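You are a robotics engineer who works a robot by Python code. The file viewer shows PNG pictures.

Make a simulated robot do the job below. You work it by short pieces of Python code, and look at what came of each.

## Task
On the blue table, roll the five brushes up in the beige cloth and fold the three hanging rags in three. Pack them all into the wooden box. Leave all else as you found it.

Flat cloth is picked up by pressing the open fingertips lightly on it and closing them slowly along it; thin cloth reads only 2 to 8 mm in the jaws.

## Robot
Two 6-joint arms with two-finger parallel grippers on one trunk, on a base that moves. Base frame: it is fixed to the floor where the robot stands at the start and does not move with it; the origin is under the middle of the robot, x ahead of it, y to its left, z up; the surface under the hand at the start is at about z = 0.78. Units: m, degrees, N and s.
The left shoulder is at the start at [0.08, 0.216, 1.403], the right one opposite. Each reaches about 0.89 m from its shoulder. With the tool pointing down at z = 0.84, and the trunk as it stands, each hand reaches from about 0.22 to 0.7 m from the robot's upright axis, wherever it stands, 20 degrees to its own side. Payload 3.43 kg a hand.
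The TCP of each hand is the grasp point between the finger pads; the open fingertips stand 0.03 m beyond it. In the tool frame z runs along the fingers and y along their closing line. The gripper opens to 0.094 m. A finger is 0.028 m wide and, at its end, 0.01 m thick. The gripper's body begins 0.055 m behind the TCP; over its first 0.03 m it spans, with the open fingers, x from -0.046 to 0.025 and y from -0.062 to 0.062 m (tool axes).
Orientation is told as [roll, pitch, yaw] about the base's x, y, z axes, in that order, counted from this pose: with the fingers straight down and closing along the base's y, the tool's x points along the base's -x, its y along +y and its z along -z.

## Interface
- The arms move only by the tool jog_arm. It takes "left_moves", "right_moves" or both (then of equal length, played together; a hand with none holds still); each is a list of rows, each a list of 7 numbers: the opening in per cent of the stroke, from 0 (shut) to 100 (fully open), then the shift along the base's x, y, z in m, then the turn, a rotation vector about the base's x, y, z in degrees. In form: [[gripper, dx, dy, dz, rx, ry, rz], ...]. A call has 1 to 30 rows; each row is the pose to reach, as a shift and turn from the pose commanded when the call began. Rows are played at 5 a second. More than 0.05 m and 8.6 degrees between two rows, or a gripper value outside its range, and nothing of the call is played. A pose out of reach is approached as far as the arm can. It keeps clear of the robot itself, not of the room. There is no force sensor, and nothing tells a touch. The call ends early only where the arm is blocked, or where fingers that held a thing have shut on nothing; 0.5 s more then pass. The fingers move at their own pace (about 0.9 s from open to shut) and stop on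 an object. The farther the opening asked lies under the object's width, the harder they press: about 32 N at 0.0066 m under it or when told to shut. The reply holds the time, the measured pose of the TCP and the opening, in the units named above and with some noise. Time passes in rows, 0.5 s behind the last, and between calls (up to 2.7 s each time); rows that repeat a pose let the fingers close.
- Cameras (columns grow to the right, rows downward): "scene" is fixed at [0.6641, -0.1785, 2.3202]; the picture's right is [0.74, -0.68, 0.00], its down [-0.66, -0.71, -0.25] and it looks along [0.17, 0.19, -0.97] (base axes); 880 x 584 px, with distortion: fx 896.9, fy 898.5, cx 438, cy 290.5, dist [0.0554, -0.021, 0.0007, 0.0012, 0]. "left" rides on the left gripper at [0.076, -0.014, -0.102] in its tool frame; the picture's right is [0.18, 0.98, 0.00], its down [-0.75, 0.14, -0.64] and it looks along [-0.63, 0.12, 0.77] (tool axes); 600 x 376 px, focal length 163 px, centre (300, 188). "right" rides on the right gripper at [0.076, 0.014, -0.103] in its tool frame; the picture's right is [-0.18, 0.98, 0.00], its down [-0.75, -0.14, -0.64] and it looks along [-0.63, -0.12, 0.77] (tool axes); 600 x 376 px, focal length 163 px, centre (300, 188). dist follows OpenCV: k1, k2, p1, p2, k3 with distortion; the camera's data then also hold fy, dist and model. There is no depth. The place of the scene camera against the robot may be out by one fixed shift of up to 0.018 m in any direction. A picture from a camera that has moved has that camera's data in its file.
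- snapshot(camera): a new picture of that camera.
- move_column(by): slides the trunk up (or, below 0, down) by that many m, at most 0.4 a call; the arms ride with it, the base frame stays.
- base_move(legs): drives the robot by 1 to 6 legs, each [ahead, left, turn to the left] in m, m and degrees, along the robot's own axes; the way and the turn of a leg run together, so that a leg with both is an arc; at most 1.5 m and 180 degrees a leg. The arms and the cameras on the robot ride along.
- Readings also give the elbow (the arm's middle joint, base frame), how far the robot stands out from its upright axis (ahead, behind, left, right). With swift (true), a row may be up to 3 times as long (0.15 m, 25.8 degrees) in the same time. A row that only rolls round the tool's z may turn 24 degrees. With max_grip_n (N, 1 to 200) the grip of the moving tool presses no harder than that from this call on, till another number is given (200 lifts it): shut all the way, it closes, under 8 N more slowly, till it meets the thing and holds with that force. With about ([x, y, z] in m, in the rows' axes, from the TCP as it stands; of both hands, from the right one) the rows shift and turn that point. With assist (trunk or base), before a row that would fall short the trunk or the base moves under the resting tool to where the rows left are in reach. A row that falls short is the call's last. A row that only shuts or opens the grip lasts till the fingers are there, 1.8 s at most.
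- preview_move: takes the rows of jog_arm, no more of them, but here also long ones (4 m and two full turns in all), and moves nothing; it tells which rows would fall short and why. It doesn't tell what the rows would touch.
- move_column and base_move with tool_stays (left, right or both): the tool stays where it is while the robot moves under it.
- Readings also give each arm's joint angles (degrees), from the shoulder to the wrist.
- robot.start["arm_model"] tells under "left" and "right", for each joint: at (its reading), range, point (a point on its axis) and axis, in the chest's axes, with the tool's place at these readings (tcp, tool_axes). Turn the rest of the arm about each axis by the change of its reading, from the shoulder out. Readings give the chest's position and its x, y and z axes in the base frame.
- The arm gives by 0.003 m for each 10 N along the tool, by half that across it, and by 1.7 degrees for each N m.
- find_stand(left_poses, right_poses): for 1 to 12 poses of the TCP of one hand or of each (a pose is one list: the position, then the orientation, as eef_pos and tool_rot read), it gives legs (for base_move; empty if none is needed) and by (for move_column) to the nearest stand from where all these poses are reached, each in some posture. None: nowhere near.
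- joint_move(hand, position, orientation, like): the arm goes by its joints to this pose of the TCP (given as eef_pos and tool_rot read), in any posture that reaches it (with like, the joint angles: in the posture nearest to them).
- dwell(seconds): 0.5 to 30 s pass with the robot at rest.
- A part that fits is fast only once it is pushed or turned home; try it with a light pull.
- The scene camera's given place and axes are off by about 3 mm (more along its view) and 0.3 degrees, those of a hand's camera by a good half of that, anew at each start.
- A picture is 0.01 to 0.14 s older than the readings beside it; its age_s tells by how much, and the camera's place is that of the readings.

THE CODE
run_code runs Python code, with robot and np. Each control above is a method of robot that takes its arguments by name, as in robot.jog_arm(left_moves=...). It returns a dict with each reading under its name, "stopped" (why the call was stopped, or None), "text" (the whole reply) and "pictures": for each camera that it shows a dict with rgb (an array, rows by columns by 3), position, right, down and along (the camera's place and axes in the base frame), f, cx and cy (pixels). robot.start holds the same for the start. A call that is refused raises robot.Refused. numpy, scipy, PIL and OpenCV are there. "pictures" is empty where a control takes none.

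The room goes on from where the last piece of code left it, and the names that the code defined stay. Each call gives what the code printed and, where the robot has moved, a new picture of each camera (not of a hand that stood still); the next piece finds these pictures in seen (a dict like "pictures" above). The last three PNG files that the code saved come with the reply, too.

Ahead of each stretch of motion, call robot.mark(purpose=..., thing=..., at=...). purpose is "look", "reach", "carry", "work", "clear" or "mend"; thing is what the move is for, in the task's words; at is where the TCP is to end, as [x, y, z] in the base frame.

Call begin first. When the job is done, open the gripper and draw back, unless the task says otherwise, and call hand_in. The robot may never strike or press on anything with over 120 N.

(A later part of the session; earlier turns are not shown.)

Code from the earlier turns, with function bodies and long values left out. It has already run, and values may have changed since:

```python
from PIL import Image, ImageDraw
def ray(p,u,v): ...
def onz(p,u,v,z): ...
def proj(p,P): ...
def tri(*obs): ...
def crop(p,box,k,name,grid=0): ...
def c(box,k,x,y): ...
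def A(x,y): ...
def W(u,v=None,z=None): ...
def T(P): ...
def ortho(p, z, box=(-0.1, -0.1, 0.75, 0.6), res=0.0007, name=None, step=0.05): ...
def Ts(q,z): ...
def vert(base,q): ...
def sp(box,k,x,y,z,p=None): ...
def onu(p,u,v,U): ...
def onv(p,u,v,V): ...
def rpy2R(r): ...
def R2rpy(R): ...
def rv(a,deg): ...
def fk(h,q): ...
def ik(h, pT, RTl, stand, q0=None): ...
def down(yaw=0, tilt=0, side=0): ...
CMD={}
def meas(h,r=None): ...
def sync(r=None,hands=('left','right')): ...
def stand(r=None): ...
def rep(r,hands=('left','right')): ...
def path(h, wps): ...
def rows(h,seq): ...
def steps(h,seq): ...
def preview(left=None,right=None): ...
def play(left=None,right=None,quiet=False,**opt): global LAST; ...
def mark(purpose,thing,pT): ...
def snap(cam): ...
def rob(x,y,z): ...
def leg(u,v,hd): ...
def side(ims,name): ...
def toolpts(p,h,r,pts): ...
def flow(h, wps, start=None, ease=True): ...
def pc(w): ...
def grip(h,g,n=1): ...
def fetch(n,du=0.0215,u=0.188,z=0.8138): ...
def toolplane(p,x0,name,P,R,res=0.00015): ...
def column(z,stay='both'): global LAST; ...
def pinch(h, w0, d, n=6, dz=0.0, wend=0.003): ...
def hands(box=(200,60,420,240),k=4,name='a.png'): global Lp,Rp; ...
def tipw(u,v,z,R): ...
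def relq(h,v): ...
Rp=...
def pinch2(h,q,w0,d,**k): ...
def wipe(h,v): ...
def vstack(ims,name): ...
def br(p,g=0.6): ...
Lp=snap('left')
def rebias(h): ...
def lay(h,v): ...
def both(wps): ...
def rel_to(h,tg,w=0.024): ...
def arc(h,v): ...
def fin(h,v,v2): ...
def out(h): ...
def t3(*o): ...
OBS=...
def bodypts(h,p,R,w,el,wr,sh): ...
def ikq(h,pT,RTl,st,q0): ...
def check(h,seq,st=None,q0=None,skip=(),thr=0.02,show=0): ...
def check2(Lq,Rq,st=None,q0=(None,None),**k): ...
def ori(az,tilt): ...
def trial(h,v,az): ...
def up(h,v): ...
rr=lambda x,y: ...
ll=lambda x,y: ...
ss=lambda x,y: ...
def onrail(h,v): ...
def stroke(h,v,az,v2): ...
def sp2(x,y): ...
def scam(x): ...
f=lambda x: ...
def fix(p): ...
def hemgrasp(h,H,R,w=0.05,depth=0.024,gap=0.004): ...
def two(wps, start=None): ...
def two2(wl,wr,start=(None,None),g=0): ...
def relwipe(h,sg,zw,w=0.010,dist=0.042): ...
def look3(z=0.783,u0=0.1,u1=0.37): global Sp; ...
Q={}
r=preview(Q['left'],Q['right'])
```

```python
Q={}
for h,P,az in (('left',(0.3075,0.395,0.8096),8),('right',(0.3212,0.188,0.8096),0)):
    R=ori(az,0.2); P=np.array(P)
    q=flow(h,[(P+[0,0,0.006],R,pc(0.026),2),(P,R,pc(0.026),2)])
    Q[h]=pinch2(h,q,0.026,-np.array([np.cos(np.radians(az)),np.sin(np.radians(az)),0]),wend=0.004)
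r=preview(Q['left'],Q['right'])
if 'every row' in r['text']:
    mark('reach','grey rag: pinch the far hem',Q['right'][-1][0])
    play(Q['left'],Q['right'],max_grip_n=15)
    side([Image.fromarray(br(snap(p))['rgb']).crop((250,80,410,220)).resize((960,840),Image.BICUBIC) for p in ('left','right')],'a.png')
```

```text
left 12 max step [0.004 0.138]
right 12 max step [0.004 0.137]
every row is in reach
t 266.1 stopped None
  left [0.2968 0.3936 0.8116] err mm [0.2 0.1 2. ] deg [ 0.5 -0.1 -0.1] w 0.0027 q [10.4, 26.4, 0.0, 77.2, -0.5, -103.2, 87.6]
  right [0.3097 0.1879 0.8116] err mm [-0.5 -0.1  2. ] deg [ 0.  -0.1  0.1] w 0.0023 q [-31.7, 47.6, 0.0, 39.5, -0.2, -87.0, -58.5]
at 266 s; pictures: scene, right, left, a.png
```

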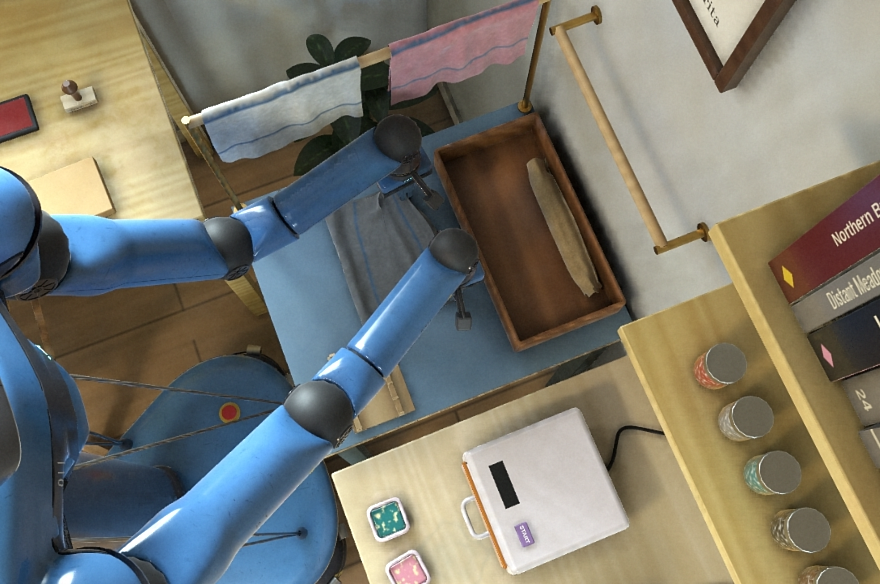

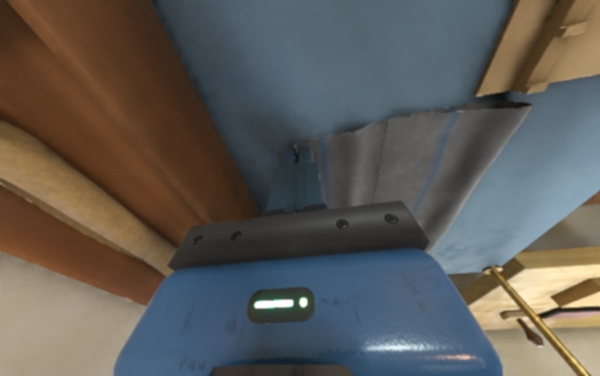

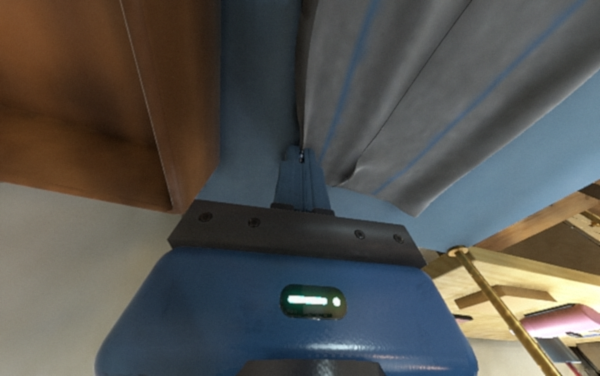

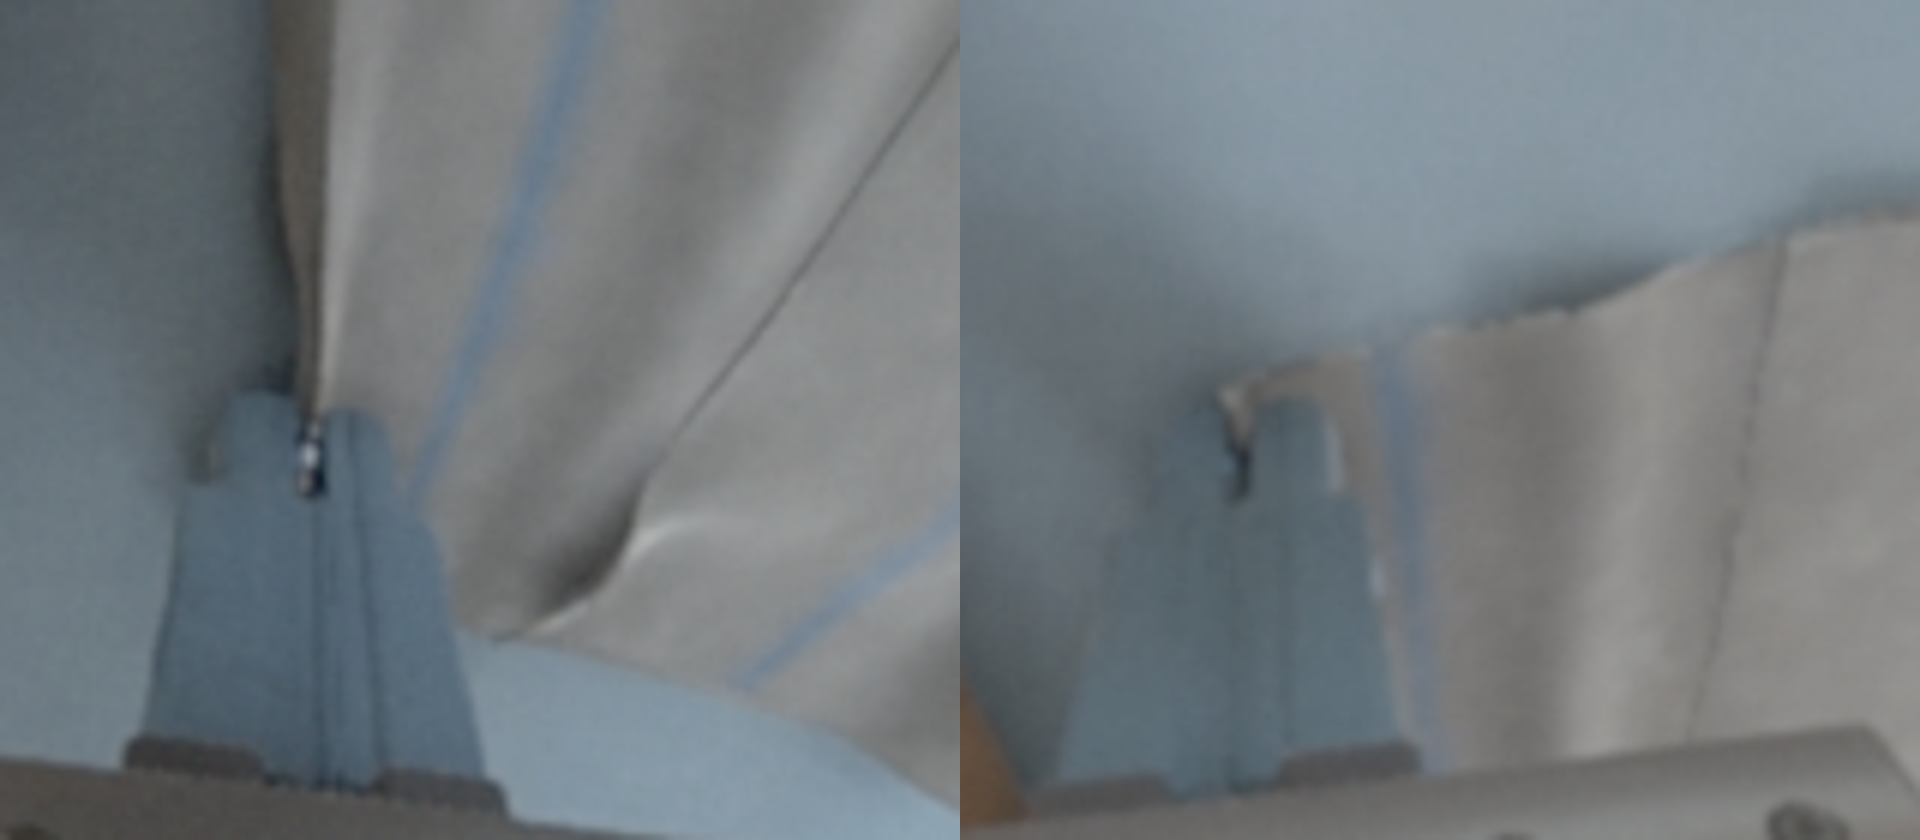

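```python
def arcfold(h,u1,v1,az1,t1=6,z1=0.791,hgt=0.8):
    p0,R0=CMD[h]; t0=p0+0.03*R0[:,2]; az0=np.degrees(np.arctan2(-R0[0,0],-R0[1,0])) if False else AZ[h]
    uc=(t0[0]+u1)/2; r=(t0[0]-u1)/2; w=[]
    for a,n in ((35,2),(90,3),(140,3),(180,3)):
        f=a/180; R=ori(az0+(az1-az0)*f,t1*min(1,f*1.5))
        z=0.782+(z1-0.782)*f+hgt*r*np.sin(np.radians(a))
        w.append((tipw(uc+r*np.cos(np.radians(a)),t0[1]+(v1-t0[1])*f,z,R),R,0,n))
    return flow(h,w)
AZ={'left':8,'right':0}
Q={'left':arcfold('left',0.186,0.391,-6),'right':arcfold('right',0.168,0.184,0)}
check2(Q['left'],Q['right'],skip=('table',))
r=preview(Q['left'],Q['right'])
if 'every row' in r['text']:
    mark('work','grey rag: second fold',Q['right'][-1][0])
    play(Q['left'],Q['right'])
    look3(0.786,0.08,0.32)
```

```text
left end q [  14.    6.  108.    2. -108.   71.] max joint step 5.8 near: {'white': (0.013, 'fore', 11), 'pink': (0.017, 'body', 4)}
right end q [ -42.   20.   88.   -4. -104.  -50.] max joint step 8.6 near: {'rack': (0.013, 'finger', 11)}
arms apart min 0.059 row 8
left 11 max step [0.019 1.757]
right 11 max step [0.025 0.995]
every row is in reach
t 268.8 stopped None
  left [0.1831 0.3913 0.8218] err mm [ 0.2 -0.   1. ] deg [ 0.   0.1 -0.1] w 0.0027 q [14.2, 6.2, 0.0, 107.9, 2.1, -108.6, 70.7]
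  right [0.1643 0.1844 0.8213] err mm [-0.5  0.4  0.5] deg [-0.   0.1  0.1] w 0.0027 q [-41.9, 20.1, 0.0, 88.6, -4.0, -104.2, -49.6]
at 269 s; pictures: scene, right, left, a.png, b.png
```

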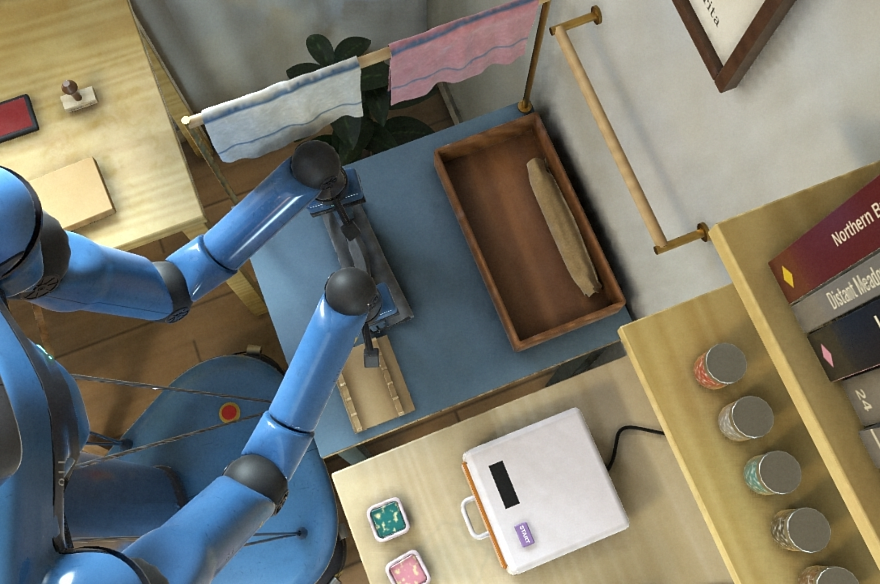

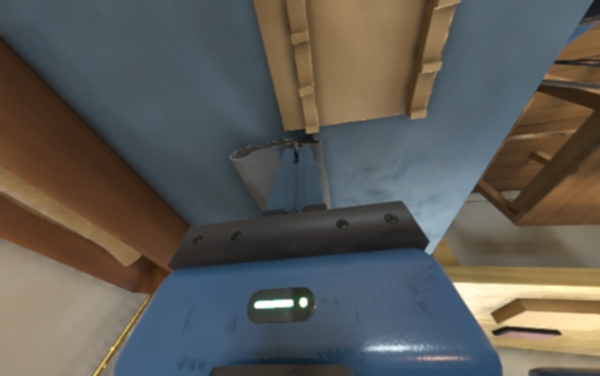

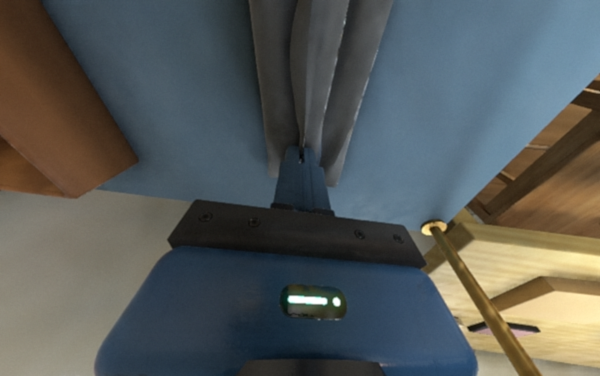

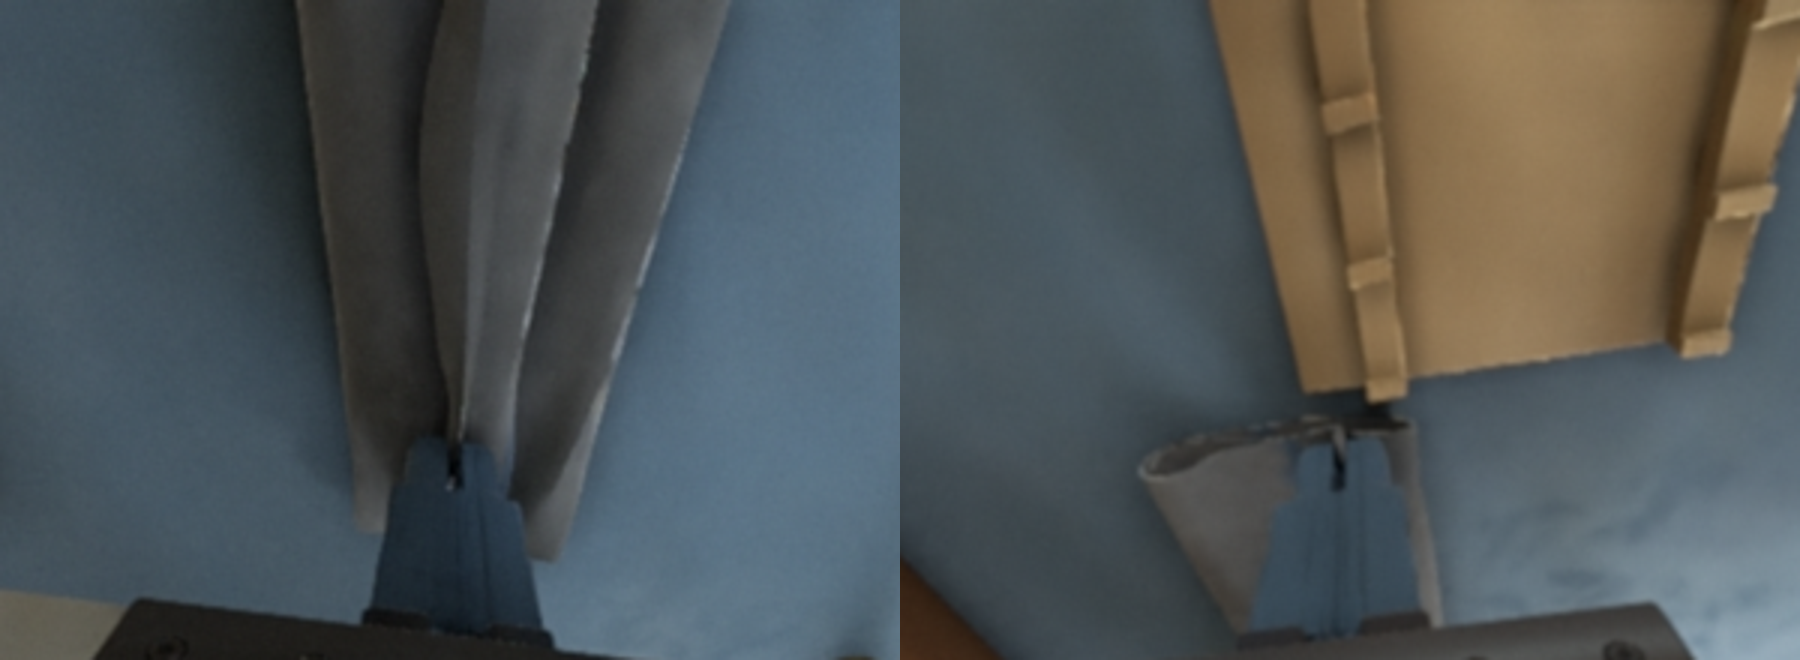

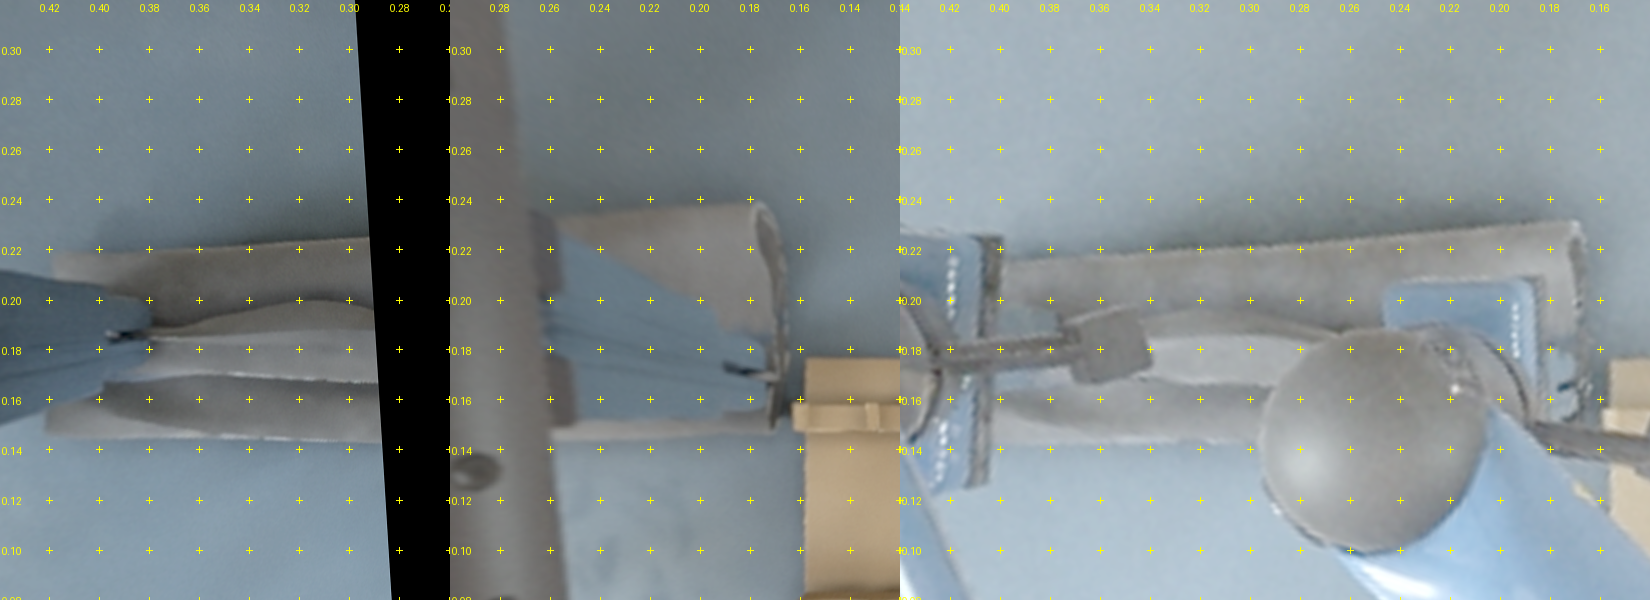

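```python
def avg(cam,n=4):
    ps=[snap(cam) for _ in range(n)]; p=dict(ps[0]); p['rgb']=np.mean([x['rgb'] for x in ps],0).round().astype(np.uint8); return p
Rp=avg('right');Lp=avg('left');Sp=avg('scene')
crop(br(Rp),(215,115,345,195),14,'a.png',10)
crop(br(Lp),(230,0,410,200),6,'b.png',10)
crop(br(Sp),(300,190,430,350),7,'c.png',10)
```

```text
at 269 s; pictures: a.png, b.png, c.png
```

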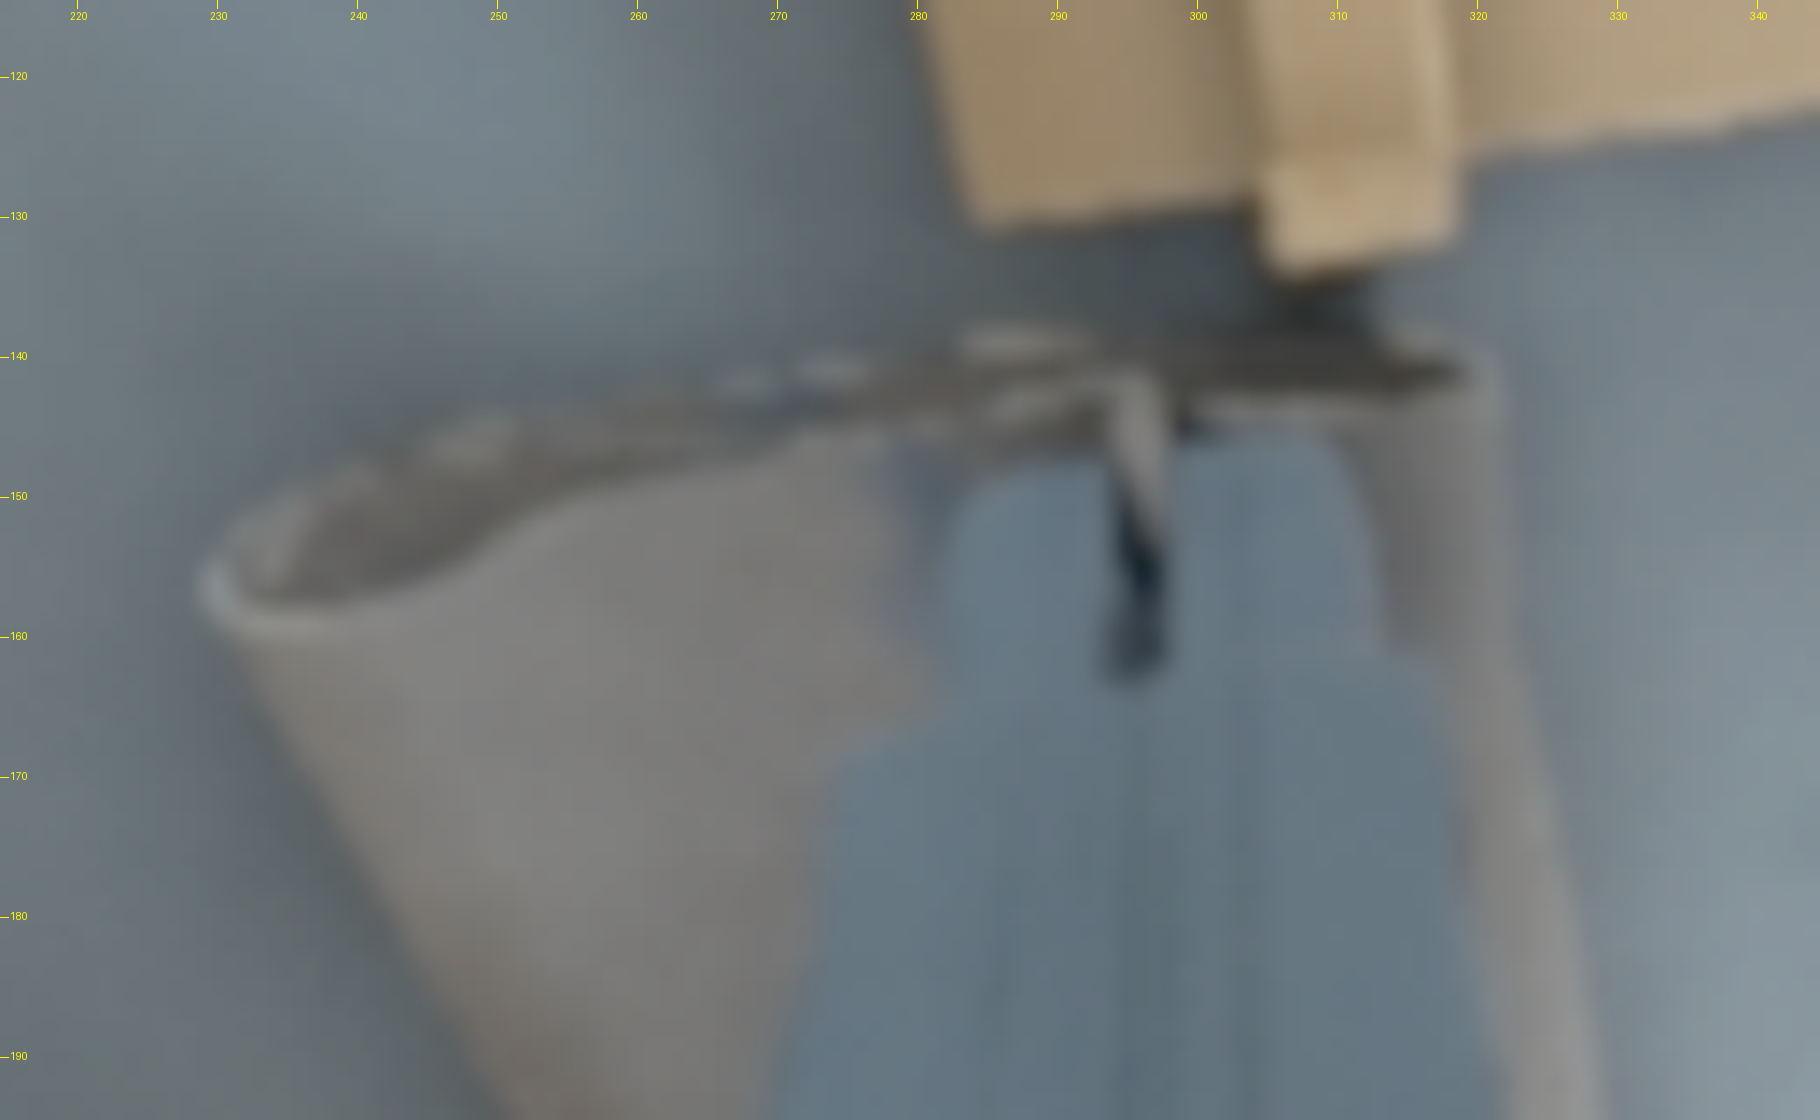

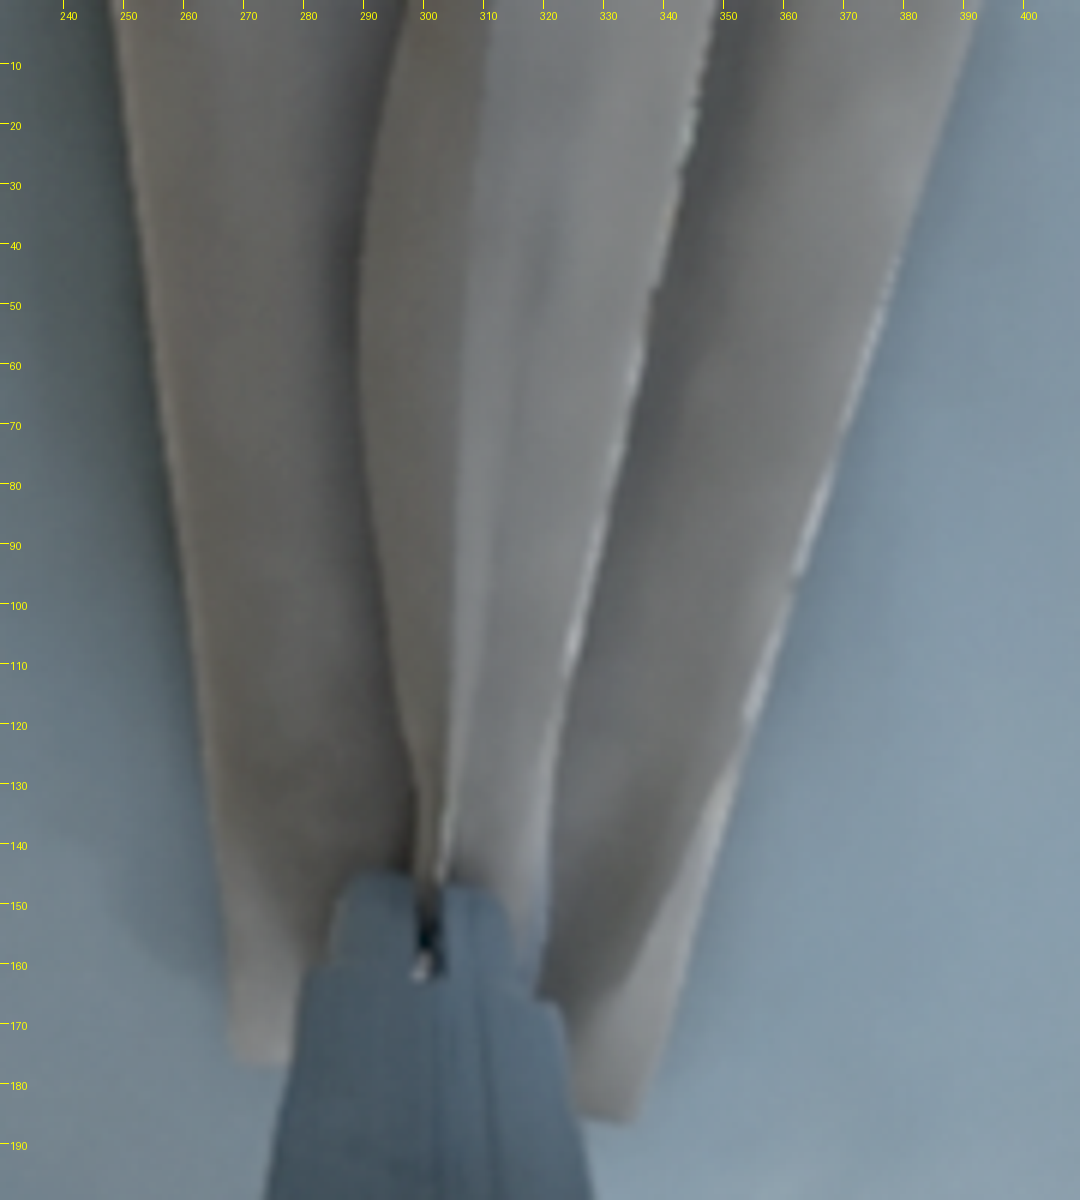

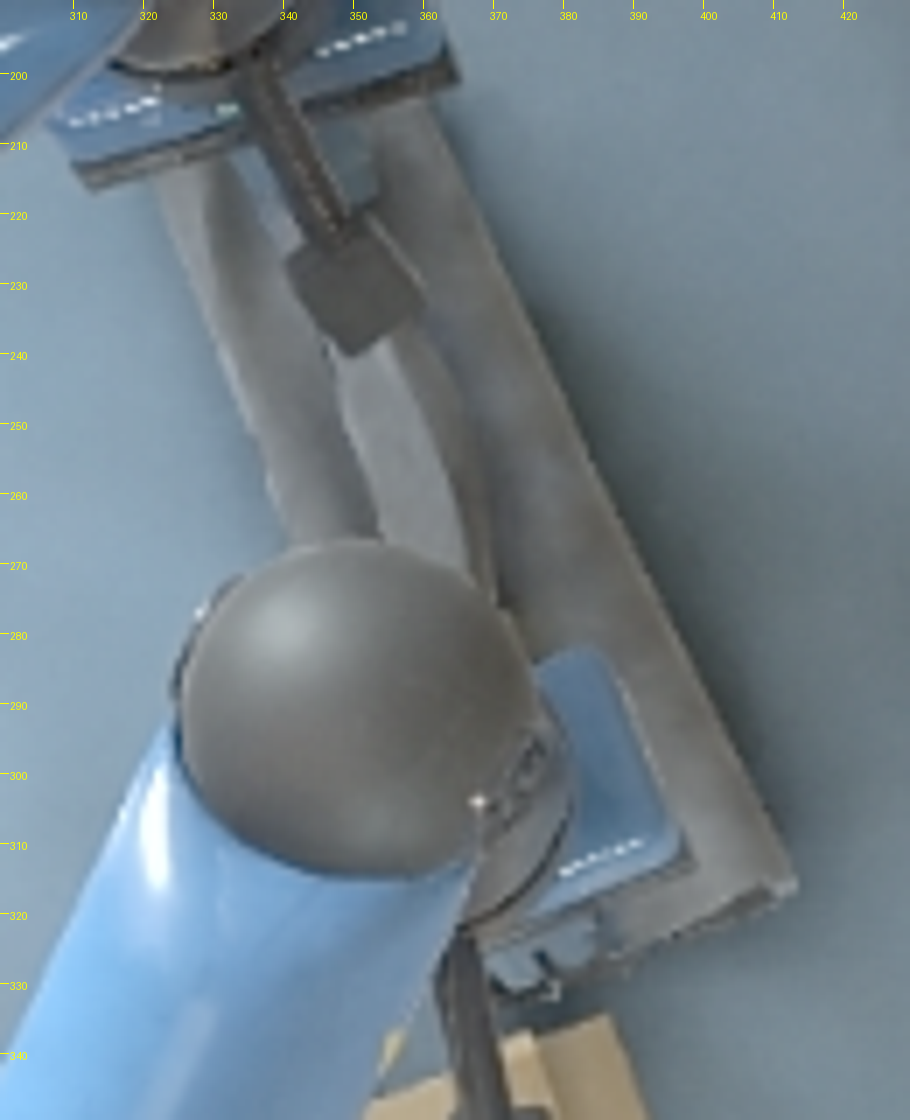

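```python
def tw(h,pts,start=None,g=0):
    return flow(h,[(tipw(u,v,z,ori(az,t)),ori(az,t),g,n) for (u,v,z,t,az,n) in pts],start=start)
Q={'left':tw('left',[(0.205,0.391,0.822,9,-4,3),(0.247,0.391,0.844,16,0,3),(0.226,0.390,0.840,29,0,3),(0.204,0.389,0.824,37,-2,3),(0.191,0.389,0.798,38,-3,3)]),
   'right':tw('right',[(0.192,0.184,0.829,8,0,3),(0.240,0.184,0.854,13,0,3),(0.216,0.183,0.850,24,0,3),(0.190,0.182,0.832,30,0,3),(0.175,0.182,0.798,30,0,3)])}
check2(Q['left'],Q['right'],show=5)
r=preview(Q['left'],Q['right'])
```

```text
1 [  14.    7.  108.    2. -109.   71.] el [-0.13  0.32  0.93] wr [0.16 0.39 1.03]
    6 [  13.   12.  109.    4. -105.   79.] el [-0.1   0.33  0.94] wr [0.18 0.39 1.07]
    11 [ 18.  -7. 122.  11. -81.  73.] el [-0.21  0.3   0.92] wr [0.07 0.39 1.02]
    15 [ 21. -13. 120.  15. -72.  66.] el [-0.25  0.29  0.92] wr [0.05 0.4  0.98]
left end q [ 21. -13. 120.  15. -72.  66.] max joint step 5.3 near: {'table': (0.012, 'finger', 15), 'white': (0.011, 'body', 5)}
    1 [ -42.   21.   89.   -4. -105.  -50.] el [-0.09 -0.02  0.96] wr [0.15 0.18 1.03]
    6 [ -39.   28.   87.   -8. -104.  -54.] el [-0.05 -0.    0.98] wr [0.19 0.18 1.08]
    11 [-47.  14. 101. -21. -94. -49.] el [-0.12 -0.04  0.94] wr [0.08 0.18 1.05]
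    15 [-50.  10.  99. -22. -88. -44.] el [-0.15 -0.06  0.94] wr [0.06 0.18 1.  ]
right end q [-50.  10.  99. -22. -88. -44.] max joint step 4.2 near: {'rack': (0.011, 'finger', 15), 'table': (0.013, 'finger', 15)}
arms apart min 0.06 row 8
left 15 max step [0.019 4.853]
right 15 max step [0.022 4.212]
every row is in reach
at 269 s; pictures: scene
```

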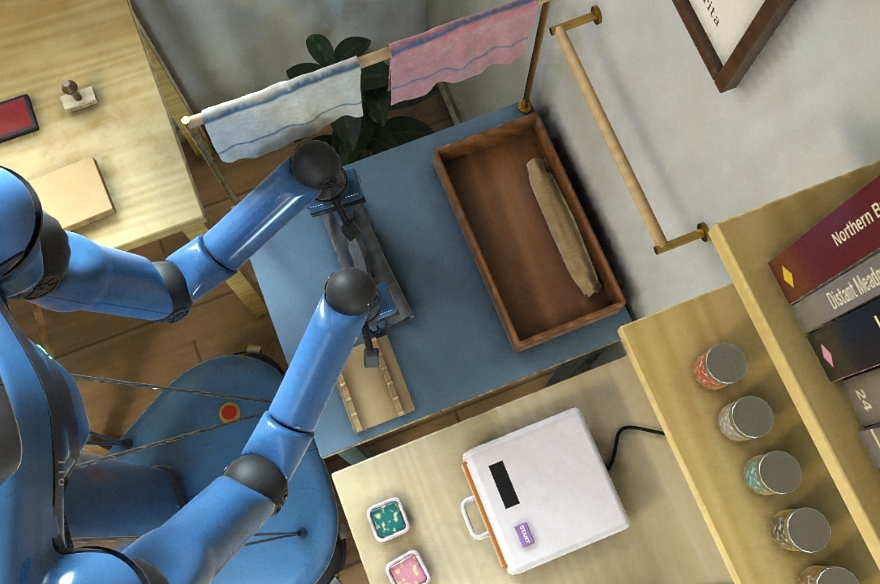

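```python
mark('mend','grey rag: raise the flap to pull out the doubled part',Q['right'][5][0])
play(Q['left'][:6],Q['right'][:6])
def lk(box=(200,0,440,220),k=4):
    global Lp,Rp,Sp
    Rp=avg('right',2);Lp=avg('left',2);Sp=avg('scene',2)
    side([Image.fromarray(br(p)['rgb']).crop(box).resize(((box[2]-box[0])*k,(box[3]-box[1])*k),Image.BICUBIC) for p in (Lp,Rp)],'a.png')
lk(); ortho(br(Sp),0.786,box=(0.08,0.12,0.34,0.46),res=0.0004,step=0.02,name='b.png')
```

```text
t 270.6 stopped None
  left [0.2382 0.3908 0.874 ] err mm [-0.5 -0.2  1.2] deg [ 0.1  0.1 -0.2] w 0.0027 q [13.1, 11.7, 0.0, 109.5, 3.6, -105.7, 78.3]
  right [0.2331 0.1835 0.8847] err mm [-0.1 -0.5  1.5] deg [-0.   0.3  0.2] w 0.0023 q [-38.4, 28.0, 0.0, 87.1, -8.0, -104.9, -54.7]
at 271 s; pictures: scene, right, left, a.png, b.png
```

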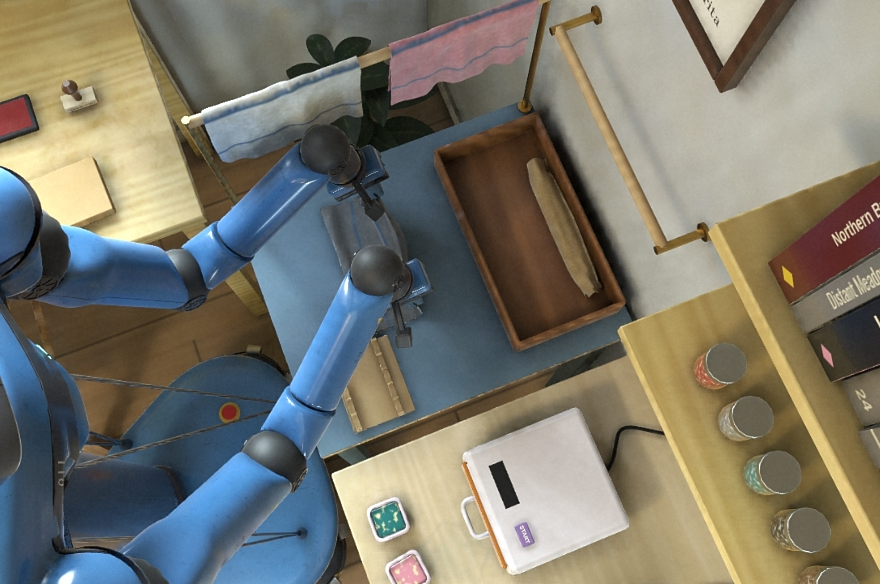

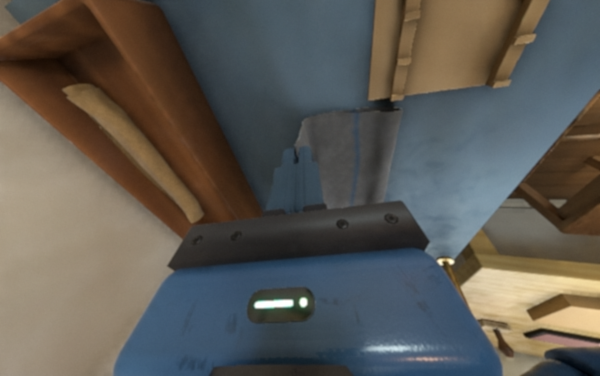

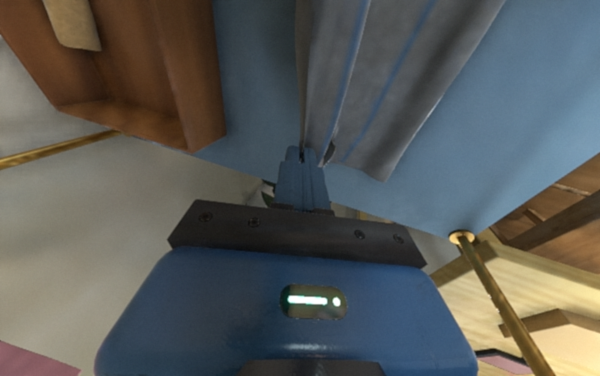

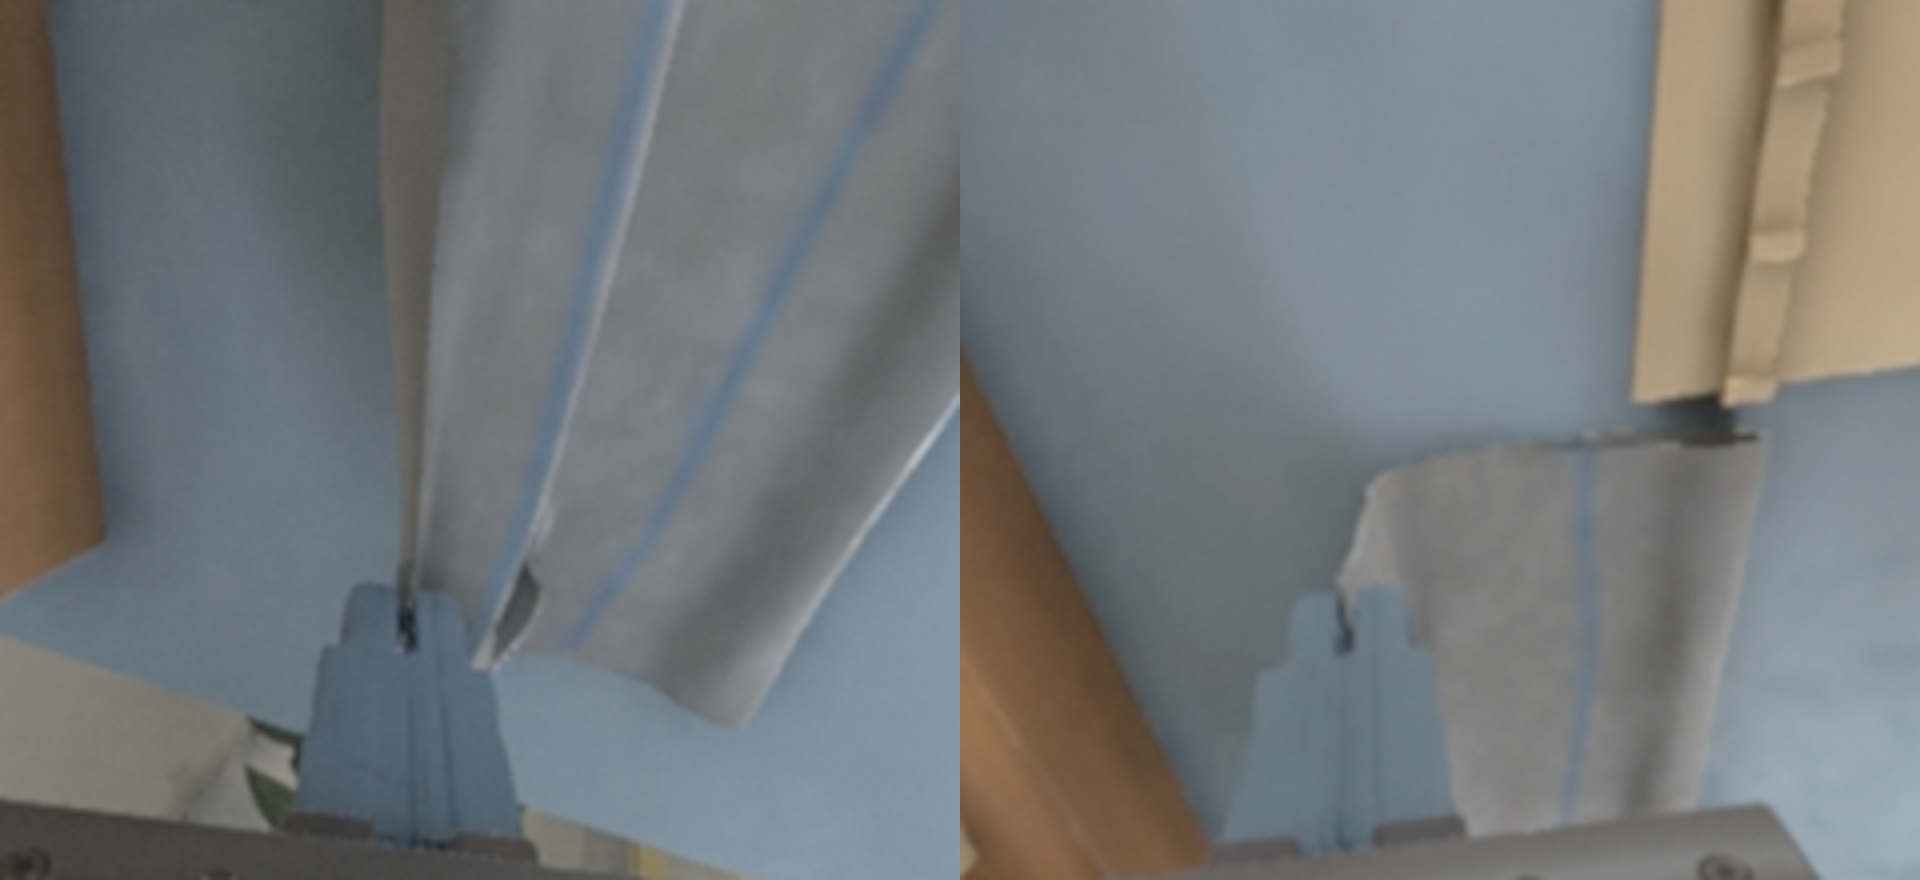

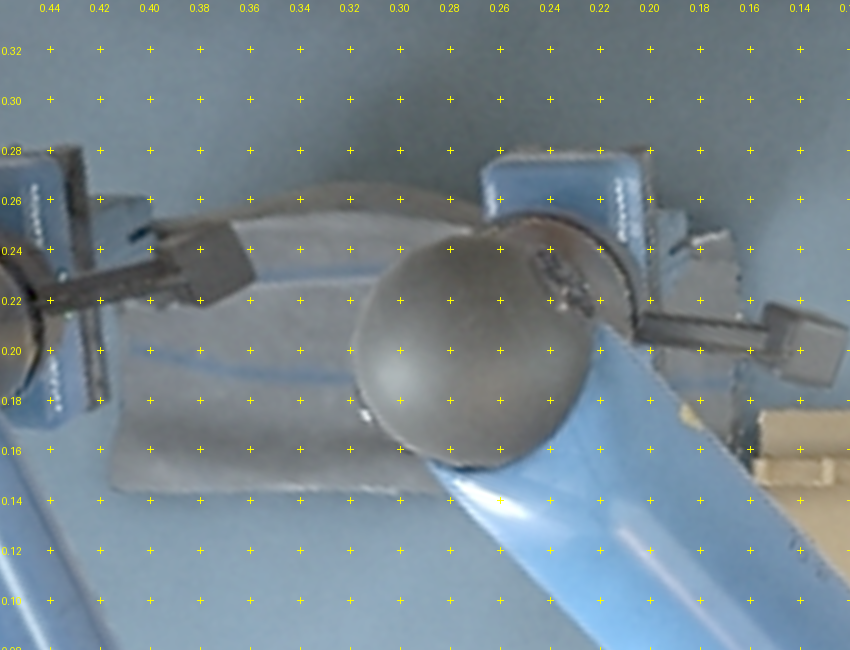

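```python
Q={'left':tw('left',[(0.232,0.391,0.842,32,0,3),(0.209,0.390,0.828,45,-1,3),(0.192,0.390,0.802,50,-2,3)]),
   'right':tw('right',[(0.218,0.183,0.850,25,0,3),(0.192,0.182,0.832,34,0,3),(0.177,0.182,0.801,38,0,3)])}
check2(Q['left'],Q['right'],show=5)
r=preview(Q['left'],Q['right'])
if 'every row' in r['text']:
    mark('work','grey rag: second fold',Q['right'][-1][0])
    play(Q['left'],Q['right'])
    lk(); ortho(br(Sp),0.786,box=(0.08,0.12,0.34,0.46),res=0.0004,step=0.02,name='b.png')
```

```text
1 [  14.    8.  113.    5. -100.   78.] el [-0.13  0.32  0.93] wr [0.16 0.39 1.06]
    6 [ 20. -13. 122.  16. -67.  68.] el [-0.25  0.29  0.92] wr [0.04 0.39 0.99]
    9 [ 24. -18. 119.  23. -56.  60.] el [-0.28  0.27  0.93] wr [0.01 0.4  0.95]
left end q [ 24. -18. 119.  23. -56.  60.] max joint step 7.4 near: {'white': (0.011, 'body', 1), 'table': (0.014, 'finger', 9)}
    1 [ -40.   25.   91.  -11. -102.  -54.] el [-0.07 -0.01  0.97] wr [0.16 0.18 1.08]
    6 [-49.  11. 102. -25. -89. -46.] el [-0.14 -0.05  0.94] wr [0.06 0.18 1.03]
    9 [-52.   7. 100. -29. -82. -40.] el [-0.16 -0.07  0.93] wr [0.03 0.18 0.99]
right end q [-52.   7. 100. -29. -82. -40.] max joint step 3.7 near: {'rack': (0.011, 'finger', 9), 'table': (0.015, 'finger', 9)}
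arms apart min 0.06 row 1
left 9 max step [0.013 5.678]
right 9 max step [0.014 4.349]
every row is in reach
t 272.9 stopped None
  left [0.1685 0.3908 0.8219] err mm [-0.5 -0.   0.6] deg [0.  0.1 0.2] w 0.0027 q [23.5, -18.5, 0.0, 119.4, 23.0, -56.0, 59.9]
  right [0.1581 0.1824 0.8253] err mm [-0.4  0.4  0.7] deg [-0.   0.3  0.2] w 0.0027 q [-52.4, 6.9, 0.0, 100.0, -29.1, -82.6, -40.5]
at 273 s; pictures: scene, right, left, a.png, b.png
```

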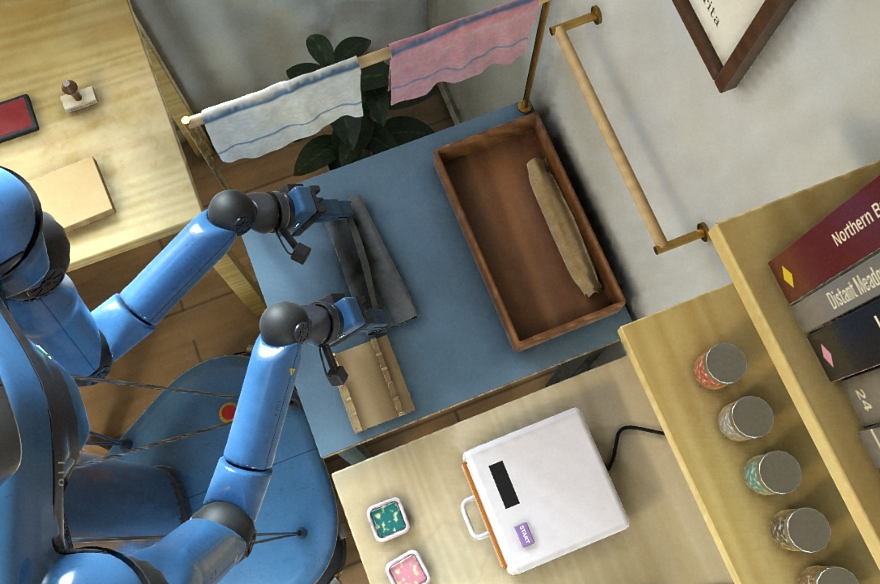

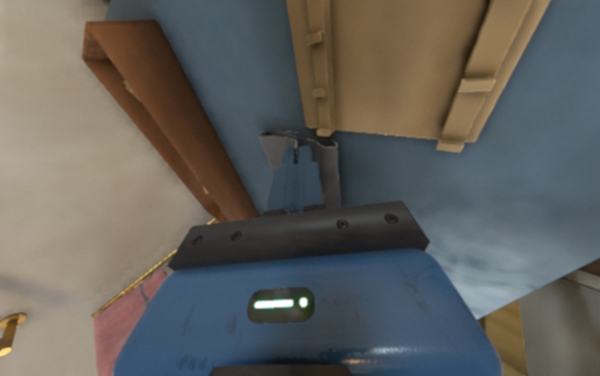

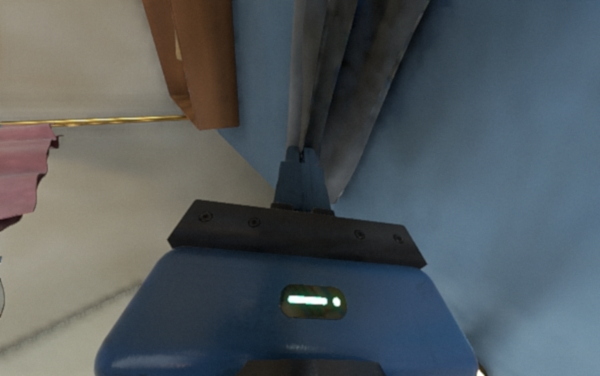

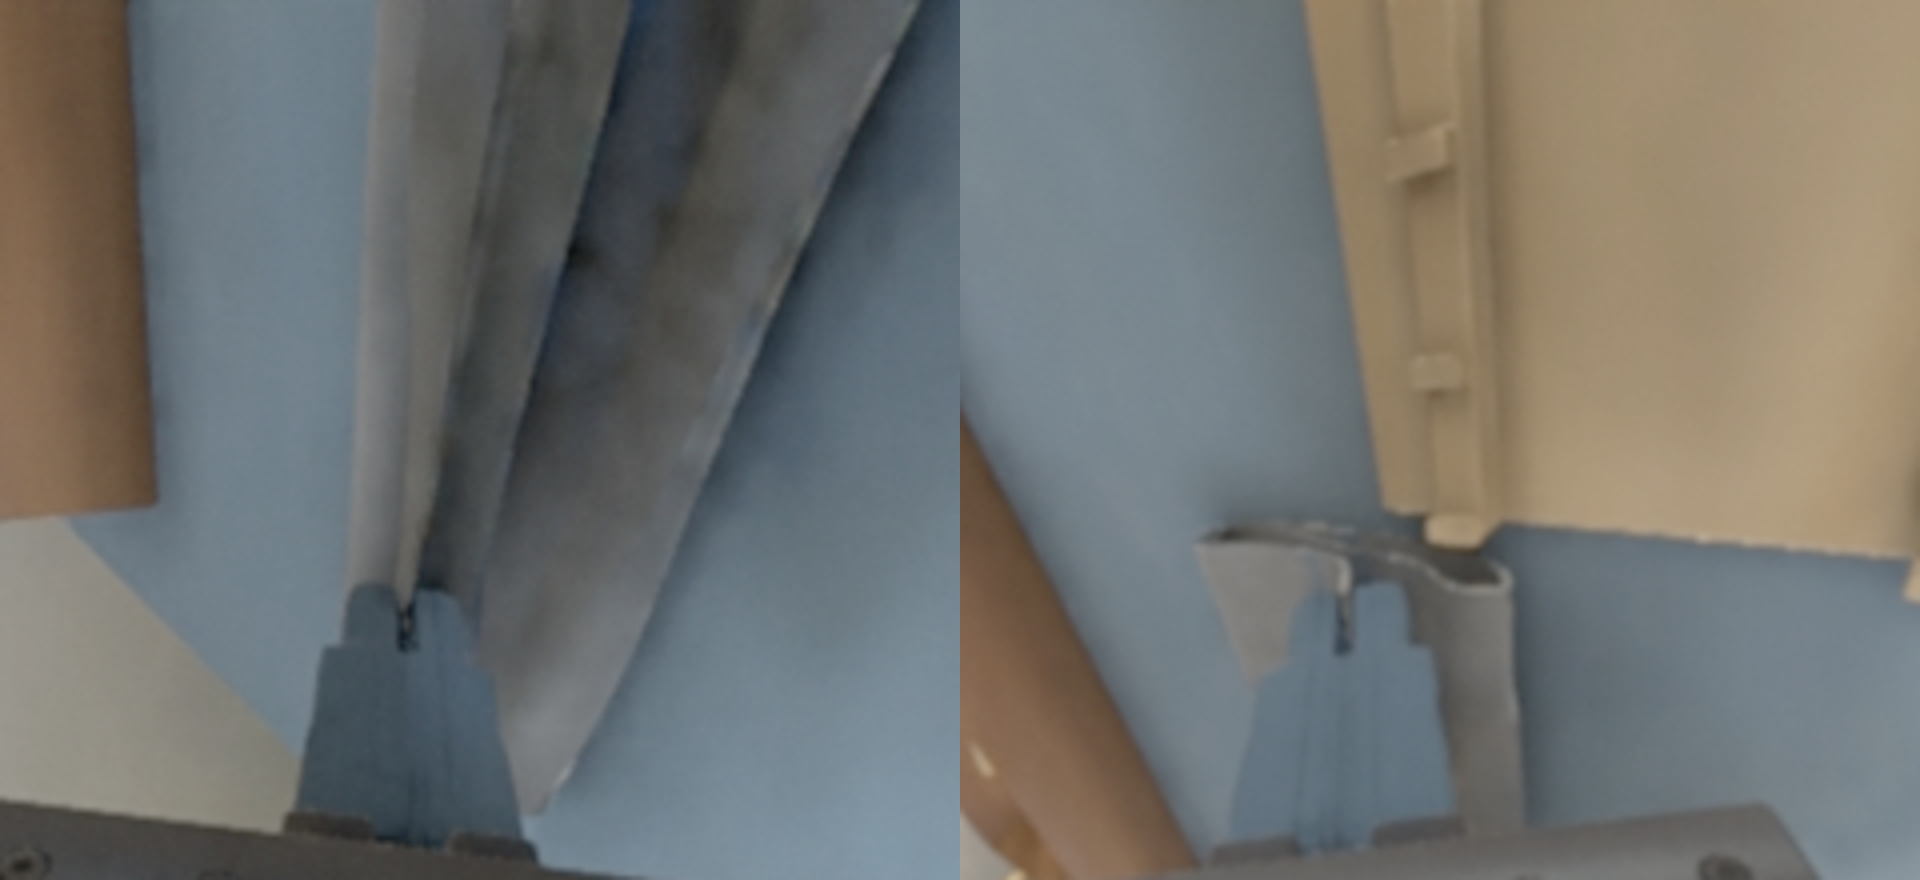

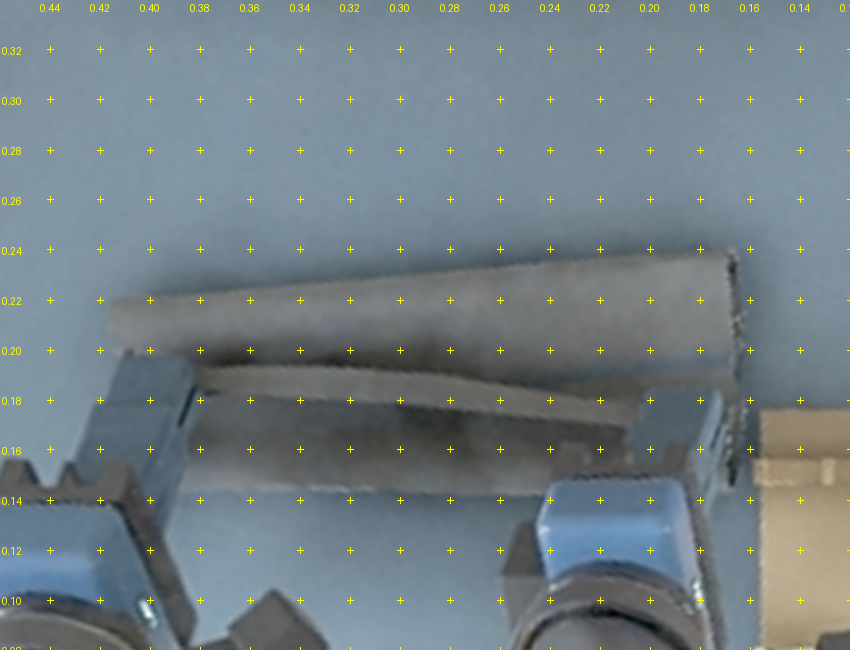

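```python
Q={}
for h,P in (('left',(0.203,0.378,0.857)),('right',(0.208,0.196,0.857))):
    p0,R0=CMD[h]; z=R0[:,2]; P=np.array(P)
    t=np.degrees(np.arcsin(z[0]))
    Q[h]=flow(h,[(p0+[0,0,0.003],R0,pc(0.018),2),(p0-0.006*z+[0,0,0.004],R0,pc(0.018),2),(p0-0.020*z+[0,0,0.008],ori(0,t-8),pc(0.018),2),(P+[-0.022,0,0.006],ori(0,t*0.4),pc(0.012),4),(P,ori(0,-1),0,4)])
check2(Q['left'],Q['right'])
r=preview(Q['left'],Q['right'])
if 'every row' in r['text']:
    mark('work','grey rag: let the hem go and move over the fold to smooth it',Q['right'][-1][0])
    play(Q['left'],Q['right'],max_grip_n=200)
    lk(); ortho(br(Sp),0.786,box=(0.08,0.12,0.34,0.46),res=0.0004,step=0.02,name='b.png')
```

```text
! left row 14 err 0.0149 [  11.   12.  105.   -0. -115.   79.]
left end q [  11.   12.  105.   -0. -115.   79.] max joint step 8.8 near: {'table': (0.01, 'finger', 2), 'white': (0.017, 'fore', 6)}
right end q [ -38.   31.   77.    1. -109.  -52.] max joint step 5.4 near: {'table': (0.012, 'finger', 1), 'rack': (0.011, 'finger', 1)}
arms apart min 0.034 row 10
left 14 max step [0.011 5.792]
right 14 max step [0.014 4.965]
left hand would fall short: row 14 (row 14: joint 5 at its end (1 is at the shoulder); short by 0.003 m and 6.0 degrees; the last pose is in reach with the trunk moved by 0.05 m; with assist the robot looks for a place from which the rows are in reach)
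at 273 s; pictures: scene
```

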